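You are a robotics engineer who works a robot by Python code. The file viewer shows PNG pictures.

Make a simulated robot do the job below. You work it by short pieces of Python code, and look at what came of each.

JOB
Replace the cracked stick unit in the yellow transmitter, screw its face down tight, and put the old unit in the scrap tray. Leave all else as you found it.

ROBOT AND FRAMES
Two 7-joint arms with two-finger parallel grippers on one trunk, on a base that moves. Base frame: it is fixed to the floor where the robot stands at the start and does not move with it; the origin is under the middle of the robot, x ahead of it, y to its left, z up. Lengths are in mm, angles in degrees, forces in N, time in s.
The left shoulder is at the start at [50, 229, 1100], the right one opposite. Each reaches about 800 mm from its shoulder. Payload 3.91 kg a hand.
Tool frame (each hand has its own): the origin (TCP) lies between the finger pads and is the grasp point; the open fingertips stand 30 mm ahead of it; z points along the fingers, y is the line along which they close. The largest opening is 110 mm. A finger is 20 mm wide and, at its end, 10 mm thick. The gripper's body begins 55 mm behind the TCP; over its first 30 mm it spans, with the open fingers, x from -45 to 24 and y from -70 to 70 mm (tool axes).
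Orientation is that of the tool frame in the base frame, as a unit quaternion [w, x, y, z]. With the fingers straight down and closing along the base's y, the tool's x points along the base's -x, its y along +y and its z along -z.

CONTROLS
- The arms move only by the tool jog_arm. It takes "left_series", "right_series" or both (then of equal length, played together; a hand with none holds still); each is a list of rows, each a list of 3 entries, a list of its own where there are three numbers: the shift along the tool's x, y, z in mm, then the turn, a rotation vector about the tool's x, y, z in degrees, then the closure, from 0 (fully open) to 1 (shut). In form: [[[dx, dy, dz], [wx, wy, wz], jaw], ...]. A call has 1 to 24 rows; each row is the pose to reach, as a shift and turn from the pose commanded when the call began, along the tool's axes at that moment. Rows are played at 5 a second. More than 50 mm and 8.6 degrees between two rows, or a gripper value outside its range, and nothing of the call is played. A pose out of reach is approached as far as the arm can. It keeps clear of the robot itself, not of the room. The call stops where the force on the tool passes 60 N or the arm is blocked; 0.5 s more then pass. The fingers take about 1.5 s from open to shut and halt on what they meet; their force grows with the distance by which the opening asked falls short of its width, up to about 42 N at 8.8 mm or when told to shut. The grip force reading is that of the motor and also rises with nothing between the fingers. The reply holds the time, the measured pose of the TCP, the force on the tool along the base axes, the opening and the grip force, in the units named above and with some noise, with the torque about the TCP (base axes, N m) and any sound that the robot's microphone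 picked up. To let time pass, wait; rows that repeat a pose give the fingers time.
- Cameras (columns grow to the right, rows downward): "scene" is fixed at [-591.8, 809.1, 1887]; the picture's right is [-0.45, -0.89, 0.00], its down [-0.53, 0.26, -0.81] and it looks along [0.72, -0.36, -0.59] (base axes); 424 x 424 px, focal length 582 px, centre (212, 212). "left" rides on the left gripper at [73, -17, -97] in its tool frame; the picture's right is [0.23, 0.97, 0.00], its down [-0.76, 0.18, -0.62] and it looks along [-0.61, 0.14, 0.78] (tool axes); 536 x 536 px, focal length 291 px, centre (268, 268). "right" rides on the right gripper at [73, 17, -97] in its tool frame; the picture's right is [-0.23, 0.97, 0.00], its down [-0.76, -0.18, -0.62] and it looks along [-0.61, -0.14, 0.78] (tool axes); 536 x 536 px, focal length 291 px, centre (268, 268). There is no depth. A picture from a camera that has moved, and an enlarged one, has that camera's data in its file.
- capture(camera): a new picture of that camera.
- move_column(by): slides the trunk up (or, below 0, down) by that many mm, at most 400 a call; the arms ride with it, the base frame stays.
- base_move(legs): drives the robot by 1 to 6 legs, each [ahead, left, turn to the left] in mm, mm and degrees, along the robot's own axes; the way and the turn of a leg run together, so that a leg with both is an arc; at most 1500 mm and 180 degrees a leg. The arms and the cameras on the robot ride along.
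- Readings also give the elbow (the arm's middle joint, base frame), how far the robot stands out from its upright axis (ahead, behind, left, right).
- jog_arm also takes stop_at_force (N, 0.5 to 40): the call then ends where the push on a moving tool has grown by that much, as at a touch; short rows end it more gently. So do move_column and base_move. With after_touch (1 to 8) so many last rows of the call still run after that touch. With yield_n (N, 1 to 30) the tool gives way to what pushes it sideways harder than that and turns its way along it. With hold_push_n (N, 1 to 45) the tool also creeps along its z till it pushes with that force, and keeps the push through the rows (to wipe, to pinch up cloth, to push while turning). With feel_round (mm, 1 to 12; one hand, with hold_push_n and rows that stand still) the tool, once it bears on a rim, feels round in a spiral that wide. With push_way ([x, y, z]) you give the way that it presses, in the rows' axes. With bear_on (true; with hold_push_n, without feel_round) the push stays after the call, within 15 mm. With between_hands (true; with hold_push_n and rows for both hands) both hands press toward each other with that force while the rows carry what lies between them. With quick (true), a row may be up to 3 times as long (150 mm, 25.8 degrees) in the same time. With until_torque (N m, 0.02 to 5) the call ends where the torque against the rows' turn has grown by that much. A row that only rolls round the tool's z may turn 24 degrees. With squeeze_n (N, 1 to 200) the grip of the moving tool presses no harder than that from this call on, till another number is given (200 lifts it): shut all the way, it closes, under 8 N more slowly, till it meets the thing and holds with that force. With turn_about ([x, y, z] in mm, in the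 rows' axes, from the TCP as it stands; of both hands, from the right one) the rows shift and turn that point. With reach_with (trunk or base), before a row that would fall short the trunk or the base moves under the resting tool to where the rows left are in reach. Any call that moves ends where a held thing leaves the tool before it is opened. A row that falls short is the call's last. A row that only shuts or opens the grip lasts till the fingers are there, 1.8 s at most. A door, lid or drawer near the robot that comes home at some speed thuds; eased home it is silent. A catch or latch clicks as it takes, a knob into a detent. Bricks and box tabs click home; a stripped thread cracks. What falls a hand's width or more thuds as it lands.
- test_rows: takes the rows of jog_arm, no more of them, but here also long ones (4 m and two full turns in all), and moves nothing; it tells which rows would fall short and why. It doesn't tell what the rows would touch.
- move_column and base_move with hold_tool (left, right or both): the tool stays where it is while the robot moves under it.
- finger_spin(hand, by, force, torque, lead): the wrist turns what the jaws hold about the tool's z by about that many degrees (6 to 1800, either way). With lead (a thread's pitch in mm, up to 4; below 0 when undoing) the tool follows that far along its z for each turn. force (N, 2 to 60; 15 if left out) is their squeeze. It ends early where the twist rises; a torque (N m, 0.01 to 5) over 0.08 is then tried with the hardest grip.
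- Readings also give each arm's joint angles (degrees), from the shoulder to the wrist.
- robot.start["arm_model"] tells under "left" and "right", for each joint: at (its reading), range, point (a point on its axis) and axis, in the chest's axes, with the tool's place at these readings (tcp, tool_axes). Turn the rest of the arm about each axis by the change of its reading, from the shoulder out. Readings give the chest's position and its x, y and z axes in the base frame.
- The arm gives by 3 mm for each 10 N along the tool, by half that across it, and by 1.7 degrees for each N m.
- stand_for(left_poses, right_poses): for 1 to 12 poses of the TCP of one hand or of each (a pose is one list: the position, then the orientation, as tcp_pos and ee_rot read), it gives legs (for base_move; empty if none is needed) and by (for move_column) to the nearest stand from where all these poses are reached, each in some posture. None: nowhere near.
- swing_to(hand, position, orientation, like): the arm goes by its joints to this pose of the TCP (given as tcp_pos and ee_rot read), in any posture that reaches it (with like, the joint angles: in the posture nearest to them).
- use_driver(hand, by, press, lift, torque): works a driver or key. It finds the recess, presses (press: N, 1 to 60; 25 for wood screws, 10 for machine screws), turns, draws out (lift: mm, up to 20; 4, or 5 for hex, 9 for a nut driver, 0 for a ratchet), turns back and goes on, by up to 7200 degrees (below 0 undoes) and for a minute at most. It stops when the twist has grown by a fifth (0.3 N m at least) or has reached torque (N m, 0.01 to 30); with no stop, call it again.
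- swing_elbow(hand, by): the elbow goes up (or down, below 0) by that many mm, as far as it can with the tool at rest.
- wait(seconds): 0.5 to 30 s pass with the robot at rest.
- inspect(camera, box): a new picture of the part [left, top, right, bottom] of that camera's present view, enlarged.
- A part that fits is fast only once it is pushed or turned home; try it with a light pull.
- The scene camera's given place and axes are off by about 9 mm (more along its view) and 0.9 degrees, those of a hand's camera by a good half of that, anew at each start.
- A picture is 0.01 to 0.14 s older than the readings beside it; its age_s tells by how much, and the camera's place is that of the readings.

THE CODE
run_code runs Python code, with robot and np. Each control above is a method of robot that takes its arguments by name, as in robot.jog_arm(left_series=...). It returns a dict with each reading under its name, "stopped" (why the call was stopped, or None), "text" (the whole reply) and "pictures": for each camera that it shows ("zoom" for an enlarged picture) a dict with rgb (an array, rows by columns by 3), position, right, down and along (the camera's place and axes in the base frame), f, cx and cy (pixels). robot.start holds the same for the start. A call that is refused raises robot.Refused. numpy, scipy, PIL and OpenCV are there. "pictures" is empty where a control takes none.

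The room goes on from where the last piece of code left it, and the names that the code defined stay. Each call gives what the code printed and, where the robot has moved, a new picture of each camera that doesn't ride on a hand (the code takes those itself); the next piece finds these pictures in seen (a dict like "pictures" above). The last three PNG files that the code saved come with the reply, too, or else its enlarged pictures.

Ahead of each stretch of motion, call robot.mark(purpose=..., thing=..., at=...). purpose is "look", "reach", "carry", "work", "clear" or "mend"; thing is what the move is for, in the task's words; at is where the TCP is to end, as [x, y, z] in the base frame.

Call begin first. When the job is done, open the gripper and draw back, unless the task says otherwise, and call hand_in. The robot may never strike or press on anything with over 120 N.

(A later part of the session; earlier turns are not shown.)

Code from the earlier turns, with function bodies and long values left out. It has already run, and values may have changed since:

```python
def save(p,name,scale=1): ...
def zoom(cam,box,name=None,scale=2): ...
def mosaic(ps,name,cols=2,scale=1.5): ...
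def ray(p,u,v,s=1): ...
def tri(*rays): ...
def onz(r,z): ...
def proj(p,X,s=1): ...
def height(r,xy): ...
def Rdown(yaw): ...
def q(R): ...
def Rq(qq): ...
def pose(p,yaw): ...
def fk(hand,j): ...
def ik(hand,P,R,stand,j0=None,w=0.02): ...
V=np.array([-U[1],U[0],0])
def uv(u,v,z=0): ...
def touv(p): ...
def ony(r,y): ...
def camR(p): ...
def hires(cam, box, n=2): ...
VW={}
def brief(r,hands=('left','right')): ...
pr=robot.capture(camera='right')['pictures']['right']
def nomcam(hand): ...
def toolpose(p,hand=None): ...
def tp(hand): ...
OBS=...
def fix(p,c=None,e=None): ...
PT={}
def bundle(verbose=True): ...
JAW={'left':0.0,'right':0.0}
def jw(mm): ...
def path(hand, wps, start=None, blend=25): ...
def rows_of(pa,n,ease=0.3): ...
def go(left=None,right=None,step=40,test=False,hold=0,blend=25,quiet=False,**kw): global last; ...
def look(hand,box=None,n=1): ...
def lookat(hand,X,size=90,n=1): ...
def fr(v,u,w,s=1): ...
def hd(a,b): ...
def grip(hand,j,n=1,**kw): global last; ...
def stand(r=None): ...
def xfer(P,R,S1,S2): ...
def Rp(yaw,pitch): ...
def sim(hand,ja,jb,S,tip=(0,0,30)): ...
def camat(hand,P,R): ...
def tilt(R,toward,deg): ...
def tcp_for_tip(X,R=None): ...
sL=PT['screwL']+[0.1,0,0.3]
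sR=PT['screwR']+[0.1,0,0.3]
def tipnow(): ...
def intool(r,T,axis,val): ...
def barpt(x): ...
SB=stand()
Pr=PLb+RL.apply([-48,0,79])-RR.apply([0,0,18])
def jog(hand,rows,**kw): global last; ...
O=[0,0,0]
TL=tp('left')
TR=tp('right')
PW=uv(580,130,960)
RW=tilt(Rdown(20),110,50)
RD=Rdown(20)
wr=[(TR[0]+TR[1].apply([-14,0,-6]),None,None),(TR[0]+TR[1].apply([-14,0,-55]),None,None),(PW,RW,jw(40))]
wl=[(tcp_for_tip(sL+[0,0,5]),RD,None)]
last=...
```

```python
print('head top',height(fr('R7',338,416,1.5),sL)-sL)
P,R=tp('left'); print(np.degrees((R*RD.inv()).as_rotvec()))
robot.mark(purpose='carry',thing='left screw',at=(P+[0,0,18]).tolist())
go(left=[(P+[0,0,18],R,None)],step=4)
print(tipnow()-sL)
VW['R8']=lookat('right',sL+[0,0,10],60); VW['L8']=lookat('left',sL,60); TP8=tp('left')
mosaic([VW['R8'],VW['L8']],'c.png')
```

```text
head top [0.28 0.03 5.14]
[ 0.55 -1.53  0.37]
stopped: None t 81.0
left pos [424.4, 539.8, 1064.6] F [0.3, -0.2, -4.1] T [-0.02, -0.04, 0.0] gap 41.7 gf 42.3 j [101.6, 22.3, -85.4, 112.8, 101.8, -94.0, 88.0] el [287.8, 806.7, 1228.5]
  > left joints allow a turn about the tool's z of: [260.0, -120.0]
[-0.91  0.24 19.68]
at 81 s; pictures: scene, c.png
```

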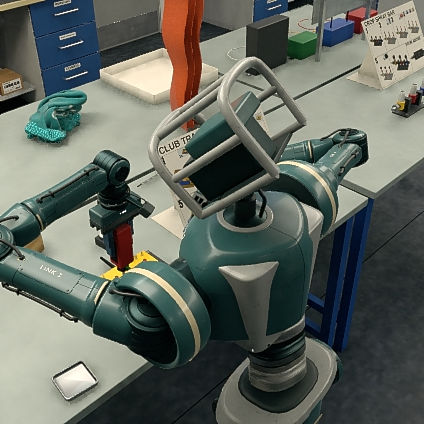

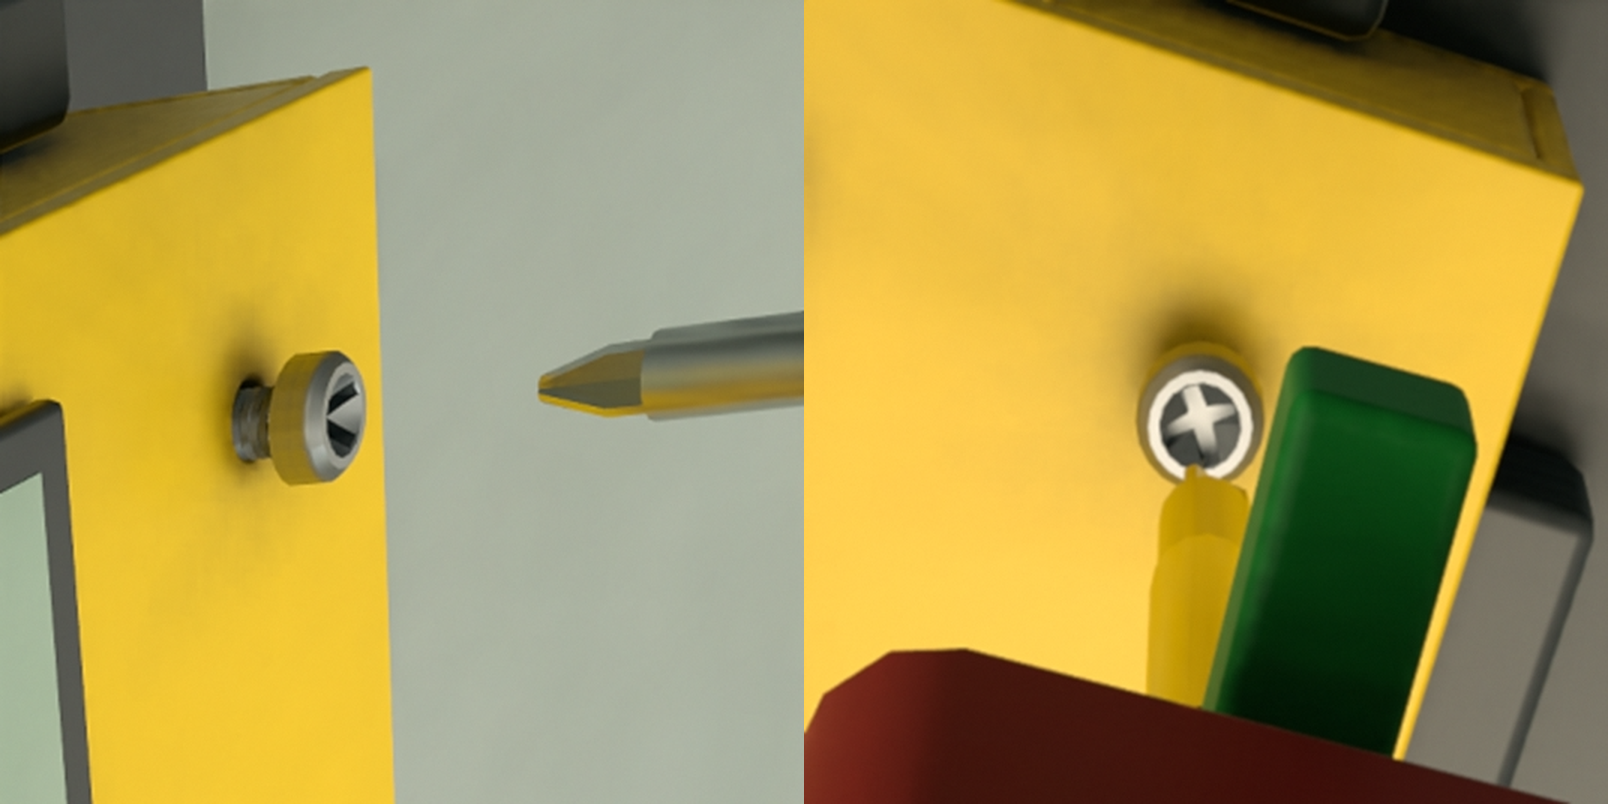

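```python
s,e=tri(fr('R8',343,416,1.5),fr('L8',1200-804,425,1.5)); print('screw',s-sL,e)
t,e=tri(fr('R8',539,389,1.5),fr('L8',1205-804,478,1.5)); print('tip',e, TP8[1].inv().apply(t-TP8[0]))
robot.mark(purpose='reach',thing='right screw of the face',at=tcp_for_tip(sR+[0,0,5]).tolist())
wl=[(tcp_for_tip(sR+V*8+[0,0,20]),RD,None),(tcp_for_tip(sR+[0,0,5]),RD,None)]
go(left=wl,test=True)
go(left=wl,step=30,blend=12)
print(tipnow()-sR)
VW['R9']=lookat('right',sR+[0,0,5],70); VW['L9']=lookat('left',sR,60)
mosaic([VW['R9'],VW['L9']],'c.png')
```

```text
screw [0.06 0.03 5.44] [0.21, 0.21]
tip [0.4, 0.4] [  4.03  -0.15 179.38]
every row is in reach
stopped: None t 82.9
left pos [471.8, 413.2, 1050.2] F [0.4, -0.3, -2.5] T [0.01, 0.0, 0.01] gap 41.7 gf 42.5 j [101.1, -3.1, -87.5, 91.3, 100.9, -91.8, 91.1] el [355.8, 686.3, 1228.6]
  > left joints allow a turn about the tool's z of: [260.0, -80.0]
[0.05 0.17 5.3 ]
at 83 s; pictures: scene, c.png
```

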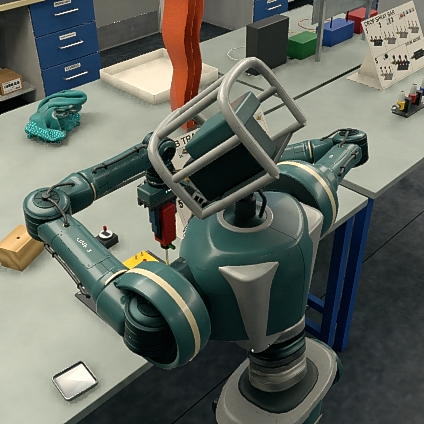

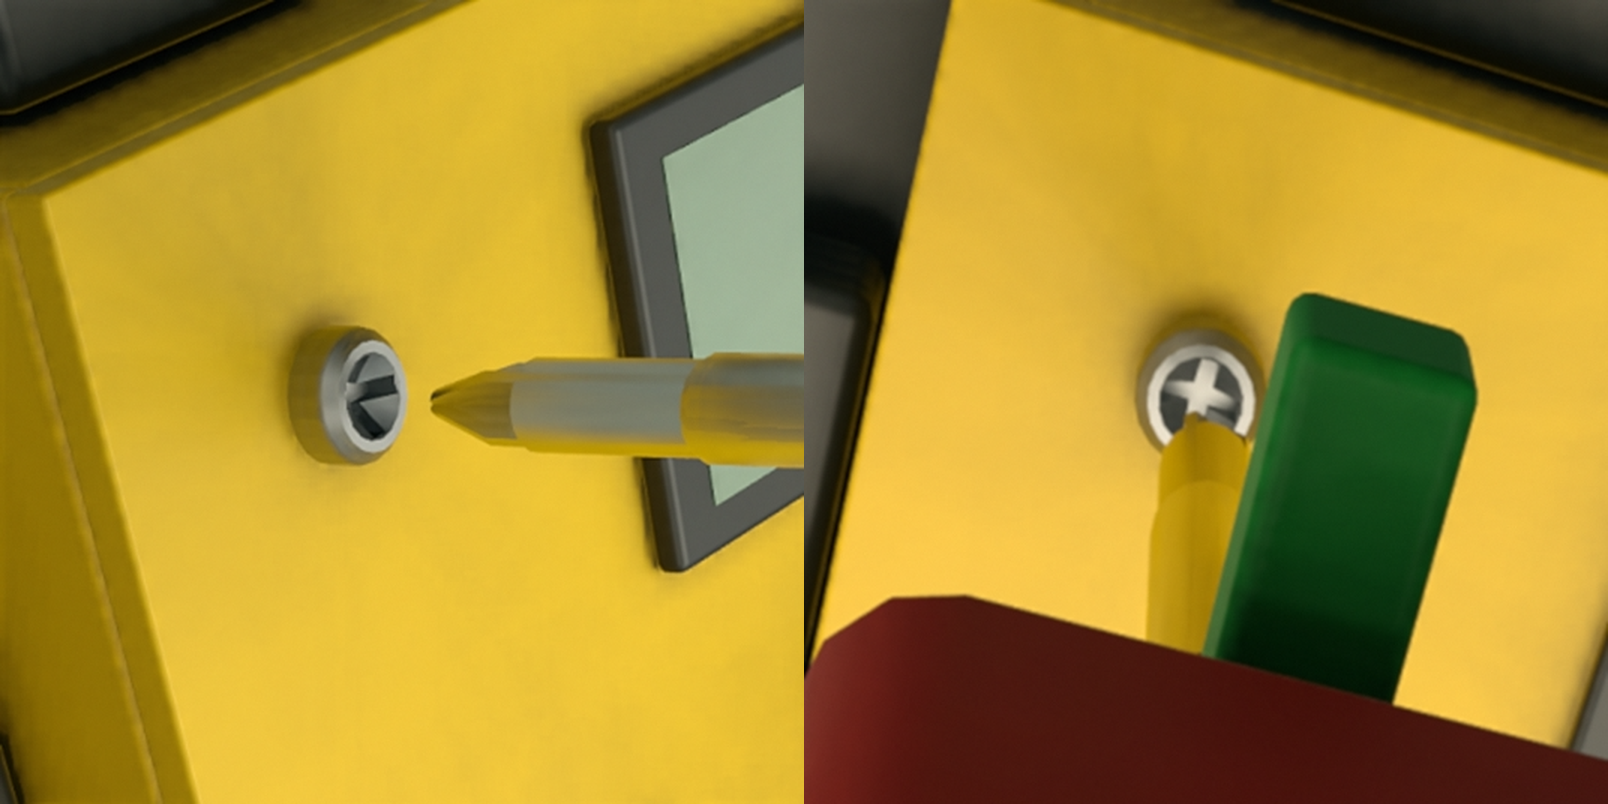

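```python
robot.mark(purpose='work',thing='right screw of the face',at=tcp_for_tip(sR+[0,0,4]).tolist())
r=robot.use_driver(hand='left',by=-3600,press=12,lift=4); last=r; brief(r,['left'])
print(tipnow()-sR)
VW['R10']=lookat('right',sR+[0,0,5],70)
mosaic([VW['R10'],lookat('left',sR,60)],'c.png')
VW['R11']=look('right',[130,30,390,290],2); save(VW['R11'],'a.png')
```

```text
stopped: it comes no further out t 160.8
left pos [467.1, 410.4, 1046.4] F [-0.9, 0.4, -3.7] T [0.0, 0.0, -0.03] gap 41.7 gf 41.4 j [99.7, -2.7, -86.6, 93.3, 98.5, -92.3, 92.9] el [358.2, 691.7, 1220.9]
  > turned: 0.0
  > stopped: it comes no further out
[0.75 0.73 1.48]
at 161 s; pictures: scene, c.png, a.png
```

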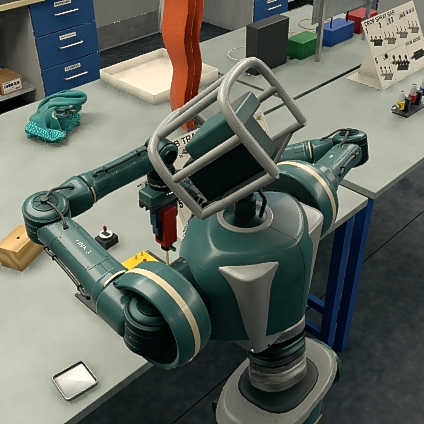

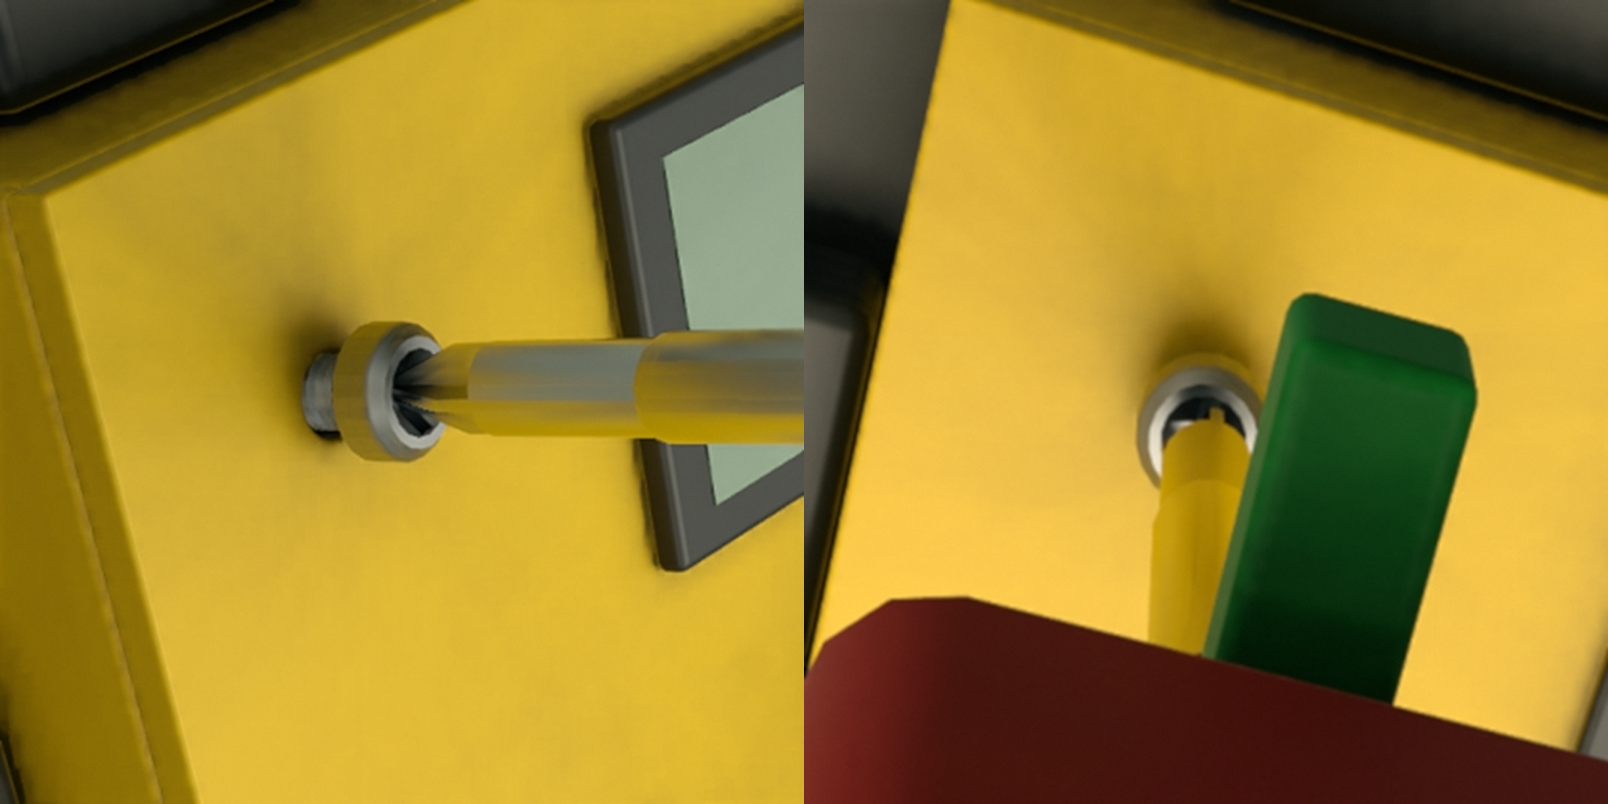

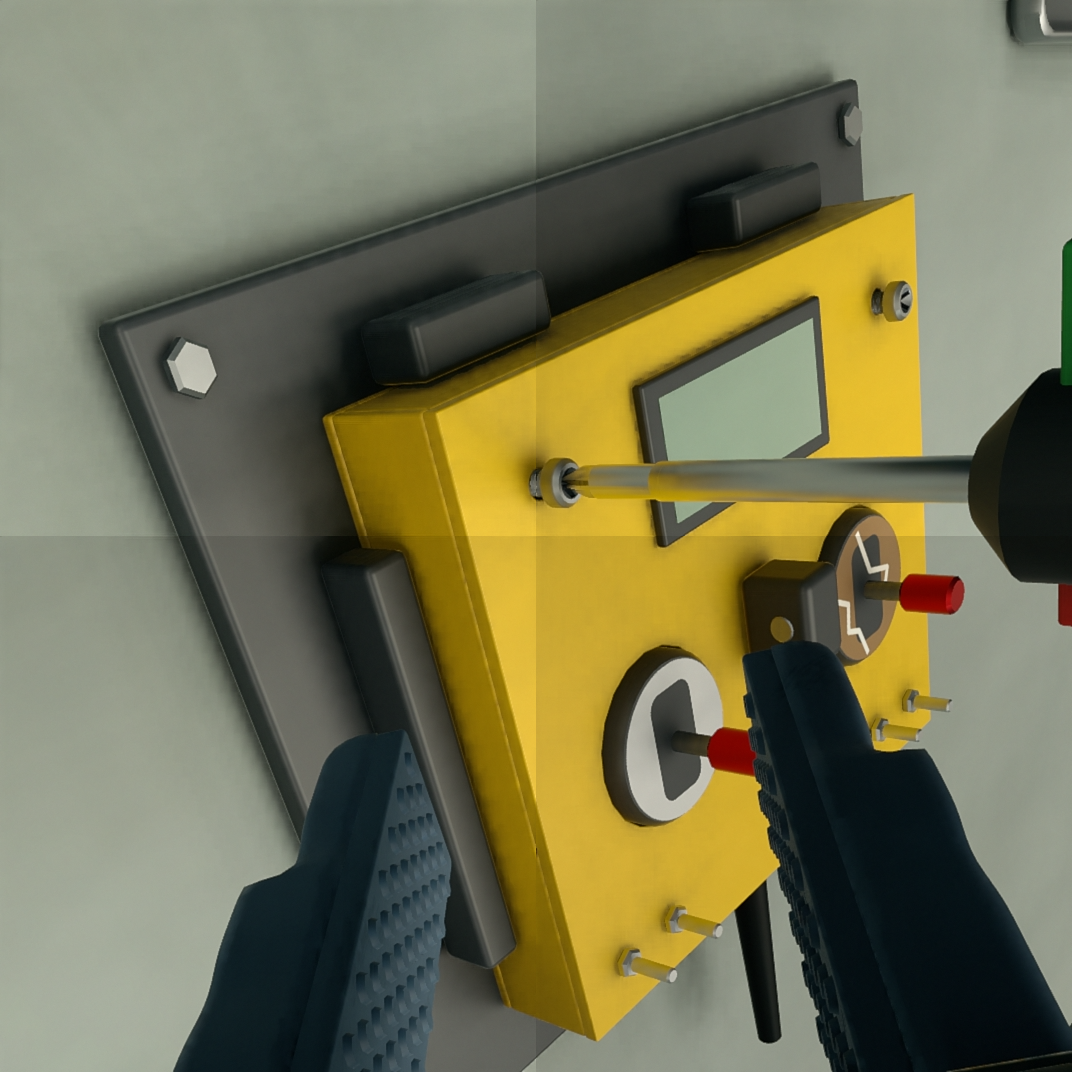

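```python
print('head top',height(fr('R10',415,391,1.5),sR)-sR)
lug,e=tri(fr('L0',543.5,587),fr('R2',842,487),fr('R5',736,622)); print('lug',lug,touv(lug),e)
for px in ((515,587),(571,587),(543,553),(543,621)): print(touv(onz(fr('L0',*px),lug[2]-1)))
TH0=np.mean([hd(PT['NL'],PT['FL']),hd(PT['NR'],PT['FR']),hd(PT['NR'],PT['NL'])-90,hd(PT['FR'],PT['FL'])-90]); C0=np.mean([PT[k] for k in ('NL','NR','FL','FR')],0); print(TH0,C0)
A=np.array([np.cos(np.radians(TH0)),np.sin(np.radians(TH0)),0]);B=np.array([-A[1],A[0],0])
def ab(a,b,z): return np.array([C0[0],C0[1],z])+A*a+B*b
def toab(p): d=np.array(p)-C0; return np.array([d@A,d@B,p[2]])
for k in ('screwL','screwR','knobL','knobR'): print(k,toab(PT[k]))
print(toab(lug))
for P,y in ((uv(640,530,1075),-10),(uv(660,530,1075),-20),(uv(620,530,1075),-15)):
    c=camat('left',P,Rdown(y)); print([proj(c,PT[k]).round() for k in ('NL','NR','FL','FR')],*ik('left',P,Rdown(y),SB,last['left_joint angles']))
P,R=tp('left')
PK=uv(630,535,1075); RK=Rdown(-15)
robot.mark(purpose='clear',thing='right screw of the face',at=PK.tolist())
go(left=[(P+R.apply([0,0,-16]),R,None)],step=5)
VW['R12']=lookat('right',sR+[0,0,5],70); save(VW['R12'],'a.png',1.5)
```

```text
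head top [-0.37  0.01  5.7 ]
lug [497.9  491.98 880.18] [630.94 303.07 880.18] [0.14, 0.09, 0.21]
[631.12 295.41 879.18]
[632.46 310.7  879.18]
[620.7  303.2  879.18]
[643.33 302.92 879.18]
18.219421960783105 [498.87 492.48 860.38]
screwL [-55.04  67.54 864.2 ]
screwR [-55.26 -68.01 864.2 ]
knobL [ 11.44  45.44 892.16]
knobR [ 11.98 -46.03 891.9 ]
[ -1.08  -0.18 880.18]
[array([100.,  84.]), array([-55., 138.]), array([174., 223.]), array([ 50., 254.])] [  98.17   44.91  -82.63  106.9    99.49 -100.81   29.57] 0.008731728686151186 [ 193.39  881.61 1205.46]
[array([89., 95.]), array([-33., 175.]), array([183., 223.]), array([ 76., 271.])] [  98.     42.7   -83.04  102.03   98.46 -100.83   16.8 ] 0.009549667866740653 [ 204.2   876.34 1205.72]
[array([116., 122.]), array([-18., 183.]), array([192., 242.]), array([ 80., 279.])] [  97.78   46.95  -81.46  111.58  100.33 -101.18   27.35] 0.009463003409609563 [ 183.48  886.23 1203.26]
stopped: None t 162.2
left pos [466.4, 412.2, 1063.7] F [-0.3, -0.6, -2.6] T [-0.03, -0.01, -0.01] gap 41.7 gf 41.6 j [101.0, -2.8, -85.0, 92.7, 99.8, -93.8, 92.7] el [357.0, 690.6, 1226.5]
  > left joints allow a turn about the tool's z of: [260.0, -80.0]
at 162 s; pictures: scene, a.png
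```

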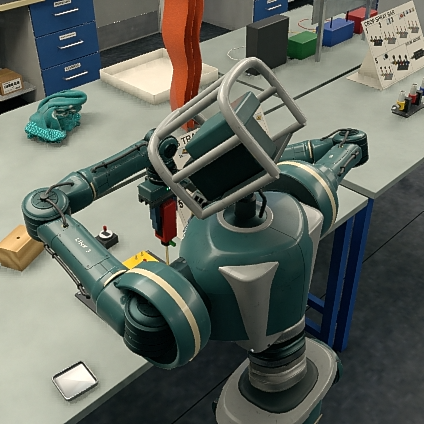

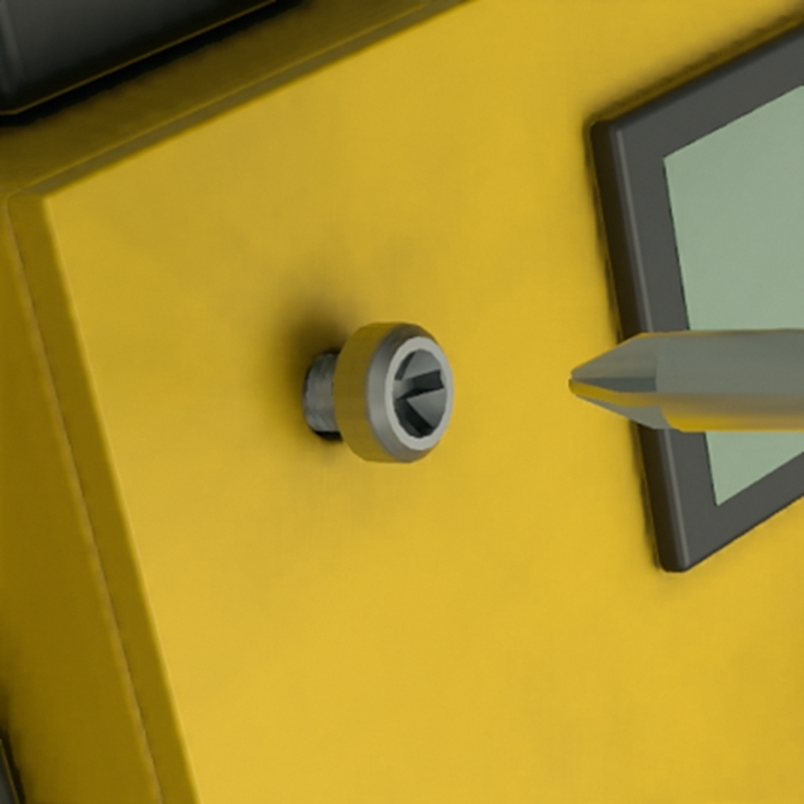

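```python
RT=Rdown(TH0); PK=uv(625,535,1080); RK=Rdown(-25)
P,R=tp('left')
wl=[(P+V*25+[0,0,20],None,None),(PK,RK,None)]
wr=[(uv(600,190,975),tilt(RT,110,25),jw(34)),(ab(-0.5,0,935),RT,jw(27))]
robot.mark(purpose='reach',thing='face of the transmitter',at=ab(-0.5,0,894).tolist())
go(left=wl,right=wr,test=True)
go(left=wl,right=wr)
def where(h='right'):
    P,R=tp(h); print(h,'ab',toab(P),'rot',np.degrees((R*RT.inv()).as_rotvec())); return P,R
where()
VW['R13']=look('right',[60,0,460,400],3); save(VW['R13'],'a.png'); save(look('left'),'b.png',1.5)
```

```text
every row is in reach
stopped: None t 165.3
left pos [416.7, 710.4, 1081.1] F [-1.2, 0.0, -2.9] T [0.0, -0.02, 0.0] gap 41.7 gf 41.7 j [95.2, 46.7, -77.0, 109.7, 99.3, -104.5, 16.0] el [184.1, 886.7, 1196.3]
right pos [500.1, 491.3, 933.0] F [0.6, 0.2, 0.2] T [-0.01, 0.05, 0.02] gap 28.7 gf 0.0 j [72.9, 23.3, -78.5, 104.9, -103.9, 98.5, -95.1] el [548.9, 198.7, 1084.6]
  > left joints allow a turn about the tool's z of: [190.0, -160.0]
  > right joints allow a turn about the tool's z of: [270.0, -70.0]
right ab [  0.87  -0.59 933.64] rot [-0.31  0.1  -0.37]
at 165 s; pictures: scene, a.png, b.png
```

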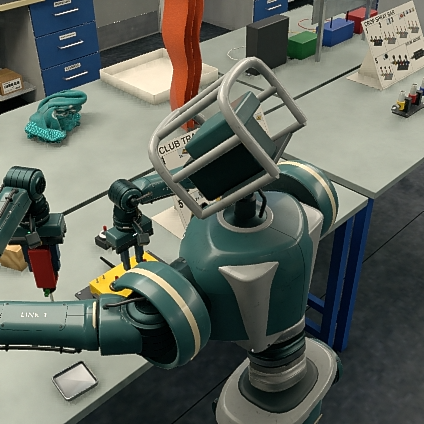

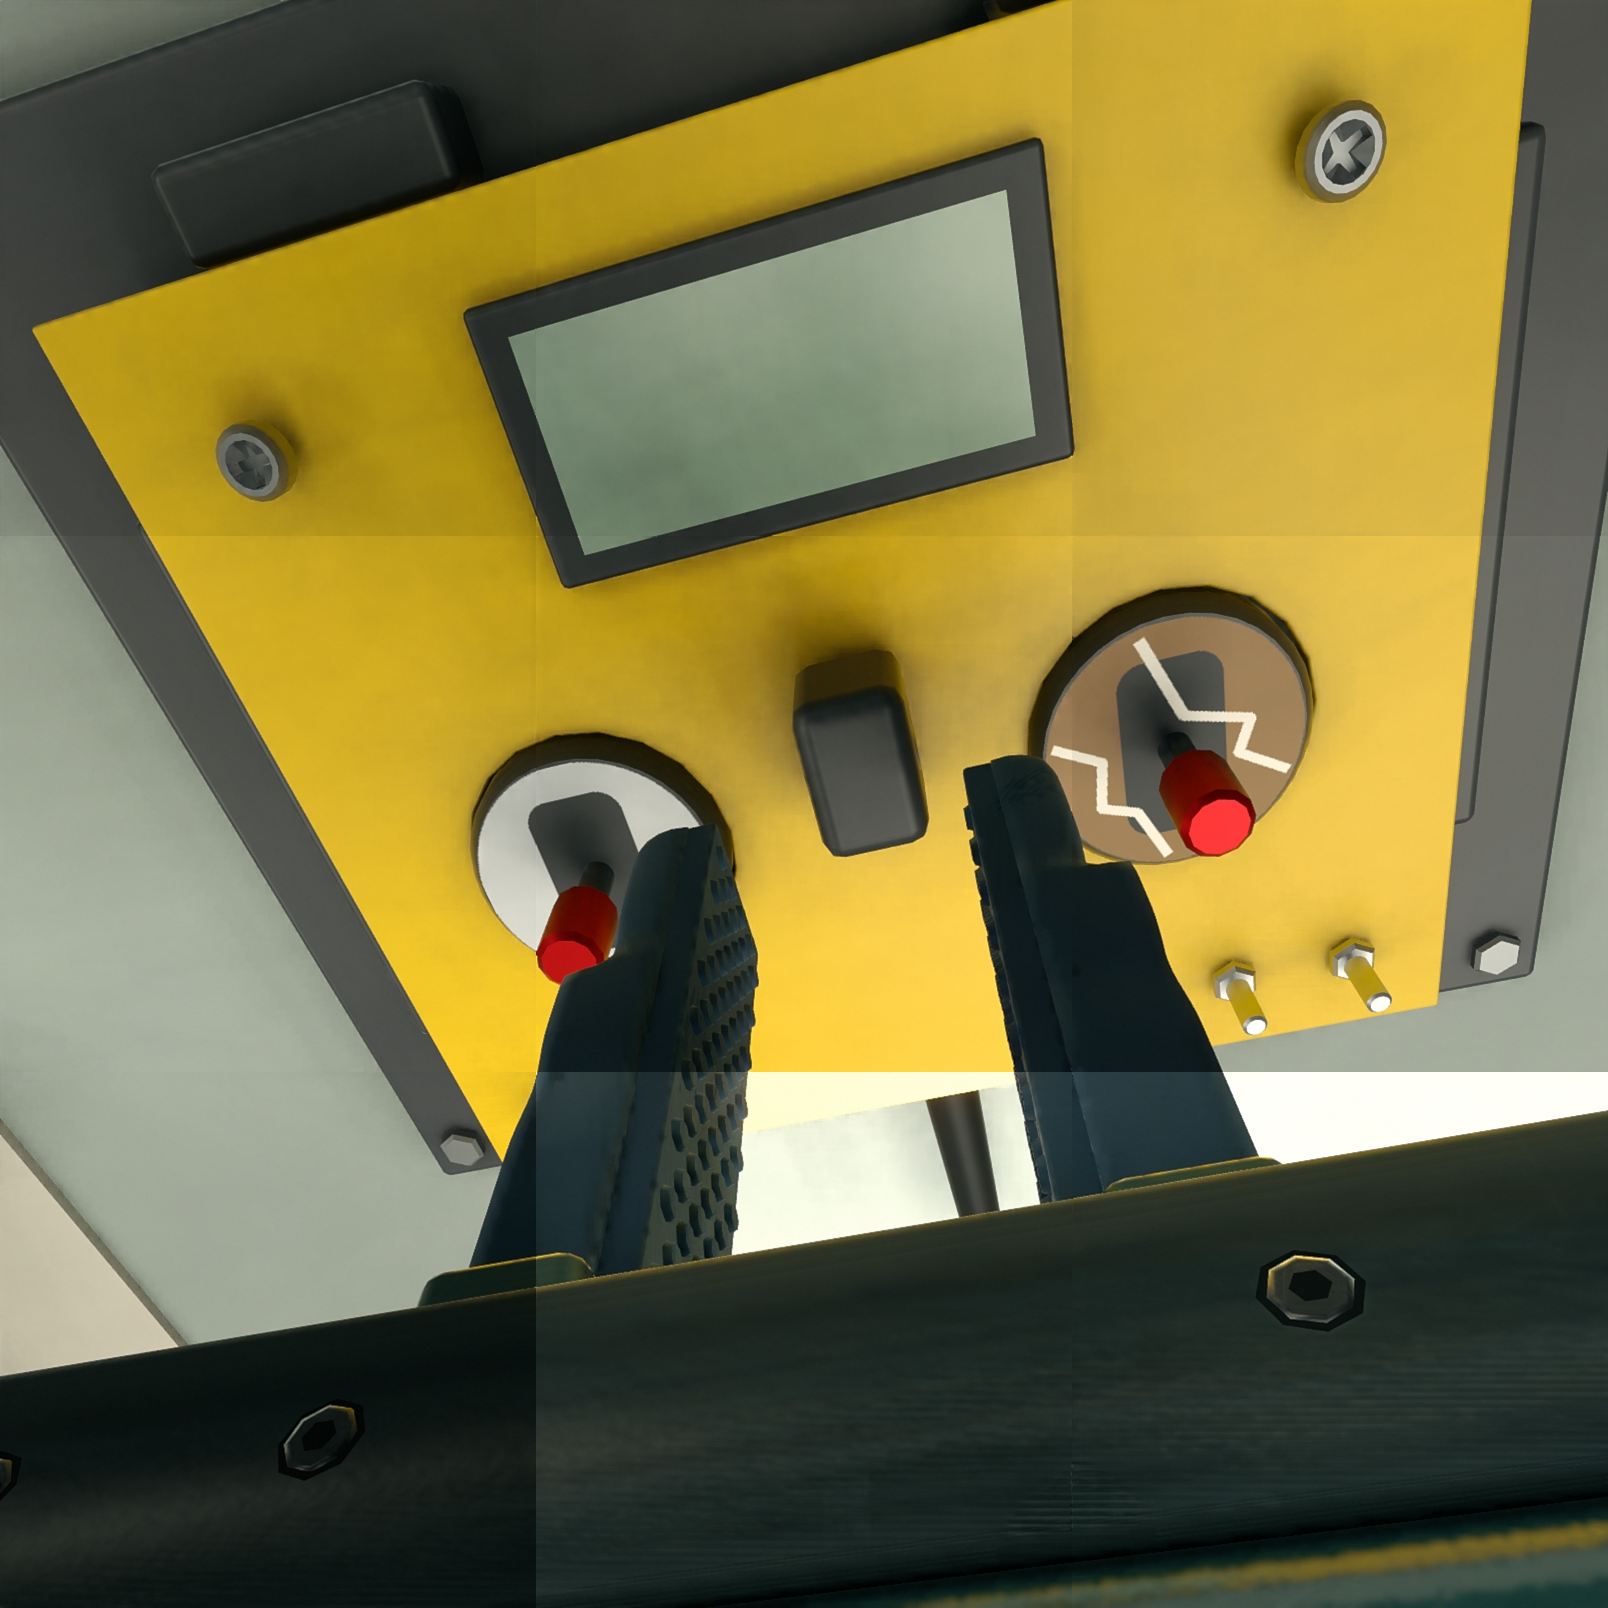

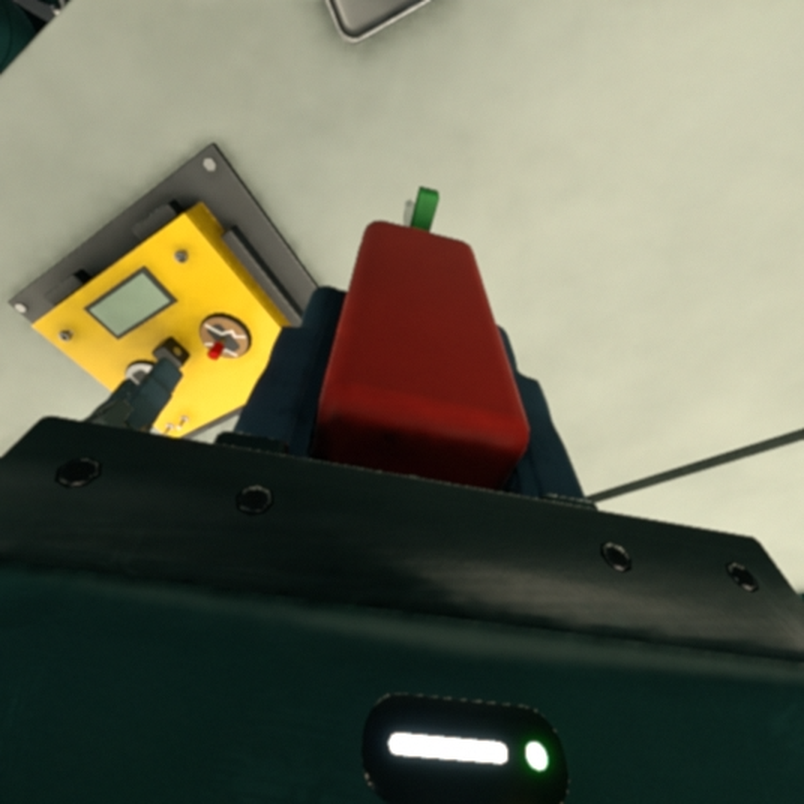

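```python
OBS['R13']=dict(NR=(33,329),FL=(1437,1004),lNL=(1006.5,189.5),lNR=(508,337.5),lFL=(1035.5,435),lFR=(584.5,555),t1=(1380,1002),t2=(1255.5,1026),knobL=(1218,826),boltFL=(1497,955),boltFR=(461,1150))
PT_old=dict(PT)
bundle(['screwL','screwR','NL','NR','FL','FR'])
TH0=np.mean([hd(PT['NL'],PT['FL']),hd(PT['NR'],PT['FR']),hd(PT['NR'],PT['NL'])-90,hd(PT['FR'],PT['FL'])-90]); C0=np.mean([PT[k] for k in ('NL','NR','FL','FR')],0); print(TH0,C0)
A=np.array([np.cos(np.radians(TH0)),np.sin(np.radians(TH0)),0]);B=np.array([-A[1],A[0],0]); RT=Rdown(TH0)
lug,e=tri(fr('L0',543.5,587),fr('R2',842,487),fr('R5',736,622),fr('R13',862,778)); print('lug',toab(lug),e)
T=toolpose(VW['R13'])
for px in ((714,825),(964,768)): print(intool(fr('R13',*px),T,2,29.5))
for k in ('screwL','screwR','knobL','knobR','lNL','lNR','lFL','lFR'): print(k,toab(PT[k]))
```

```text
left [-0.39  3.1   0.9   0.05 -0.31 -0.73] [0.3  0.42 0.44 0.06 0.06 0.04]
right [-3.52  5.86  0.48  0.01  0.26  0.2 ] [0.24 0.37 0.39 0.05 0.05 0.04]
scene [-5.87  1.44  5.72  0.26  0.03  0.61] [3.21 3.96 2.49 0.15 0.12 0.11]
finger [ 9.4  55.46 29.65]
L0 rms 0.66 max 2.02 FL [ 0.28  0.32  0.12 -0.02  0.02  0.01]
L2 rms 0.64 max 1.41 bkNLb [-0.05  0.05 -0.06 -0.   -0.02 -0.  ]
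R2 rms 0.39 max 0.97 lNL [-0.08 -0.03 -0.01  0.   -0.01 -0.01]
S0 rms 1.18 max 4.13 NL [-0.  0.  0. -0.  0.  0.]
S1 rms 0.34 max 0.81 bkNLb [-0. -0.  0.  0. -0. -0.]
L3 rms 0.68 max 1.36 bkNLb [-0.03  0.   -0.01 -0.   -0.    0.  ]
R5 rms 0.58 max 1.73 NR [ 0.01  0.28  0.01 -0.01 -0.    0.01]
L6 rms 0.79 max 1.57 NL [ 0.   -0.62 -0.02  0.03  0.01 -0.01]
R13 rms 0.64 max 1.81 boltFR [-0.16 -0.14 -0.01  0.01  0.   -0.  ]
screwL [425.52 539.72 864.2 ] [578.05 371.78] [0.27 0.23 0.42]
screwR [467.72 410.85 864.14] [576.   236.19] [0.29 0.22 0.42]
NL [400.04 554.56 860.28] [558.79 394.11] [0.26 0.26 0.41]
NR [456.03 384.18 860.34] [556.26 214.78] [0.3  0.21 0.38]
FL [541.82 601.37 860.47] [708.09 392.21] [0.27 0.26 0.41]
FR [597.97 430.99 860.4 ] [705.71 212.83] [0.33 0.27 0.41]
18.238665001875276 [498.97 492.78 860.37]
lug [ -0.89  -0.06 880.04] [0.07, 0.09, 0.35, 0.38]
[  9.92 -15.9   29.5 ]
[10.16 14.73 29.5 ]
screwL [-55.06  67.57 864.2 ]
screwR [-55.32 -68.03 864.14]
knobL [ 11.54  45.26 892.43]
knobR [ 11.89 -46.   891.92]
lNL [-60.02  30.87 864.05]
lNR [-60.01 -31.21 863.93]
lFL [-34.1   30.9  864.11]
lFR [-33.97 -31.17 864.11]
at 165 s; pictures: none, as the robot has not moved
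```

```python
go(right=[(ab(-0.5,0.2,894),RT,jw(24))],step=15)
where()
grip('right',1.0,2)
FG=where()
VW['F0']=look('right',[0,0,536,536],2); save(VW['F0'],'a.png')
robot.mark(purpose='carry',thing='face of the transmitter',at=uv(478,40,858).tolist())
jog('right',[([0,0,-z],O,1.0) for z in (2,4,6,8,10,12,14)],stop_at_force=10)
where()
VW['F1']=look('right',[0,0,536,536],2); save(VW['F1'],'b.png')
save(look('left',[0,90,210,300],2),'c.png')
```

```text
stopped: None t 166.5
right pos [498.6, 491.5, 894.4] F [0.0, 0.2, 0.3] T [-0.01, 0.01, 0.0] gap 25.6 gf 0.2 j [69.5, 23.4, -81.6, 103.8, -108.2, 94.5, -96.2] el [544.4, 193.9, 1071.5]
  > right joints allow a turn about the tool's z of: [280.0, -70.0]
right ab [ -1.14   1.27 895.36] rot [-0.14  0.02 -0.05]
stopped: None t 167.2
right pos [498.8, 491.7, 894.1] F [-0.3, 0.0, -0.7] T [0.06, -0.04, 0.0] gap 15.0 gf 42.2 j [69.5, 23.4, -81.7, 103.7, -108.2, 94.4, -96.7] el [542.0, 193.5, 1070.9]
  > left_mean force: [-0.06, 0.11, -3.22]
  > right_mean force: [0.09, 0.15, -0.18]
  > right joints allow a turn about the tool's z of: [280.0, -70.0]
right ab [ -0.26   0.2  894.59] rot [-0.16 -0.01  0.48]
stopped: None t 168.9
right pos [498.2, 492.1, 908.2] F [-0.1, -0.3, -1.5] T [-0.01, 0.0, -0.01] gap 14.9 gf 41.5 j [70.7, 23.4, -80.7, 104.4, -106.8, 95.7, -96.3] el [546.1, 197.4, 1074.5]
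  > right joints allow a turn about the tool's z of: [270.0, -80.0]
right ab [ -1.31   1.62 907.77] rot [-0.11  0.01  0.59]
at 169 s; pictures: scene, a.png, b.png, c.png
```

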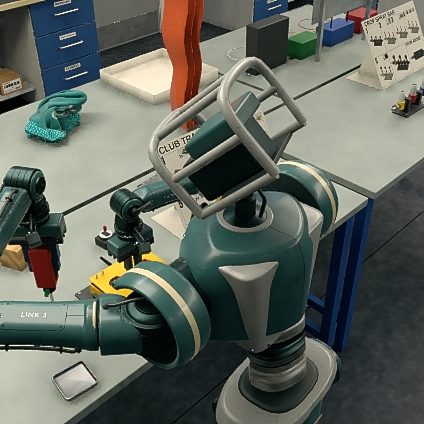

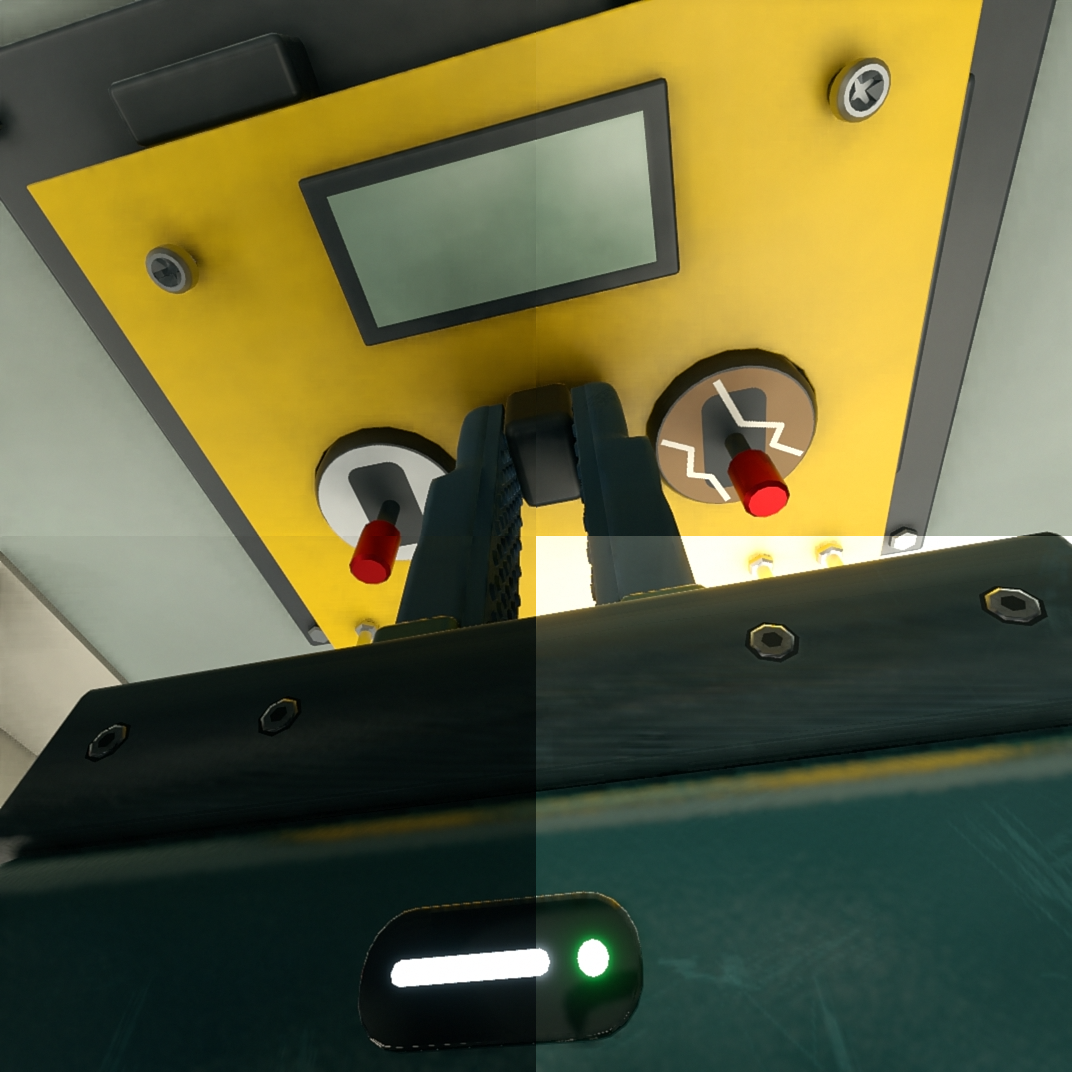

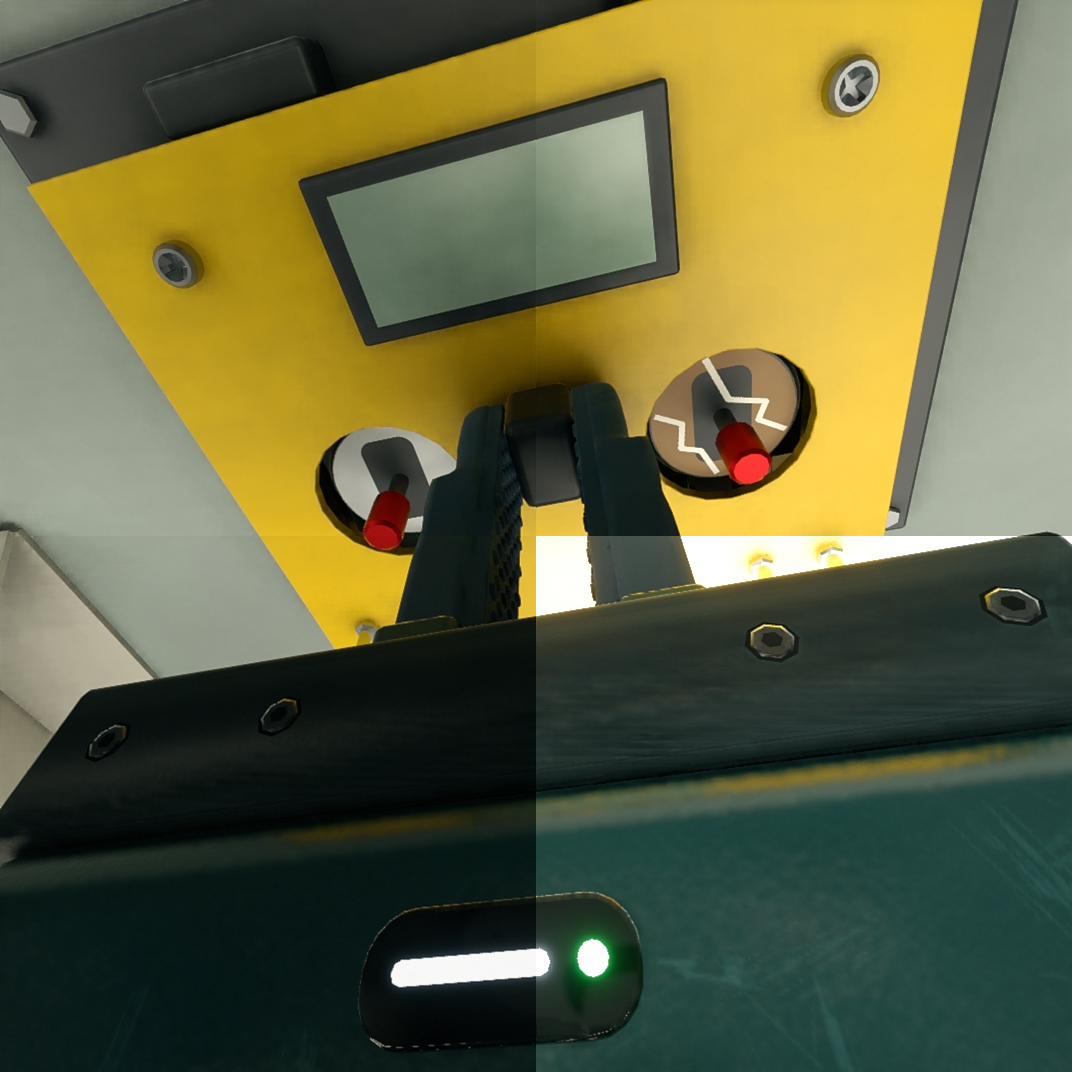

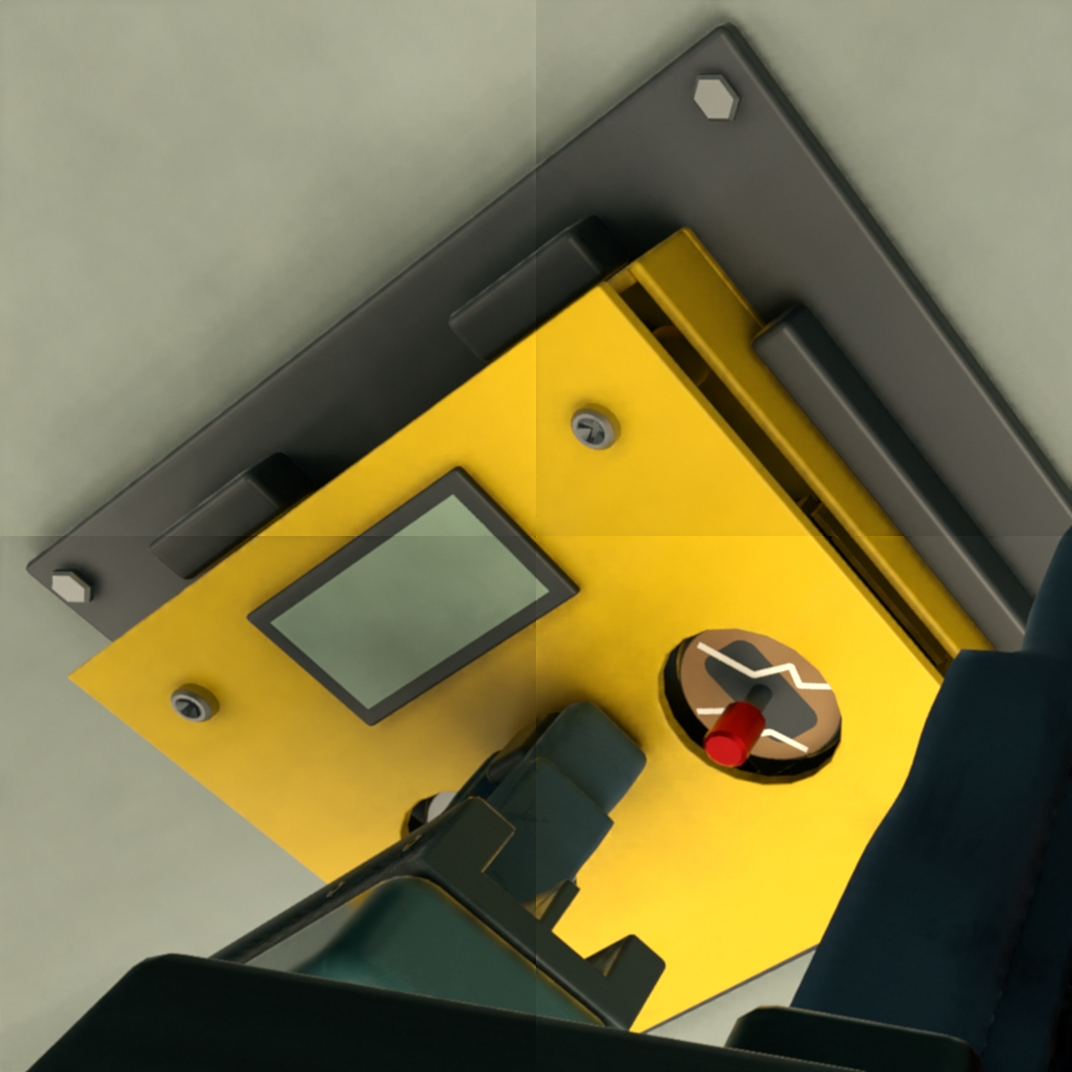

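```python
TZ=820.5
print('edge',touv(onz(fr(pr,1261-804,0,1.5),TZ)),touv(onz(fr(pr,1057-804,340,1.5),TZ)))
P,R=tp('right')
RF=FG[1]
wr=[(P+[0,0,42],RF,None),(uv(476,25,950),RF,None),(uv(476,25,885),RF,None)]
go(right=wr,test=True)
go(right=wr,step=32,blend=18)
print(touv(tp('right')[0]))
VW['F2']=look('right',[0,0,536,536],2); save(VW['F2'],'a.png')
VW['L14']=look('left',[0,90,210,300],2); save(VW['L14'],'c.png')
```

```text
edge [429.88 256.91 820.5 ] [427.15 -71.21 820.5 ]
right hand would fall short: row 10, 11, 12, 13, 14, 15, 16 (row 10: joint 4 at its end (1 is at the shoulder); short by 17.0 mm and 0.0 degrees; the last pose is in reach with the trunk moved by 50.0 mm; with reach_with the robot looks for a place from which the rows are in reach)
stopped: None t 171.8
right pos [458.4, 262.2, 948.8] F [-0.9, -0.5, -0.7] T [0.01, 0.03, 0.01] gap 14.9 gf 41.9 j [66.1, 71.5, -72.4, 143.9, -98.6, 93.0, -103.5] el [464.4, -41.0, 1126.7]
  > right hand out of reach, approached as far as the arm can: row 13 (row 13: joint 4 at its end (1 is at the shoulder); short by 31.0 mm and 0.0 degrees)
  > right joints allow a turn about the tool's z of: [270.0, -60.0]
[518.63  98.91 948.18]
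at 172 s; pictures: scene, a.png, c.png
```

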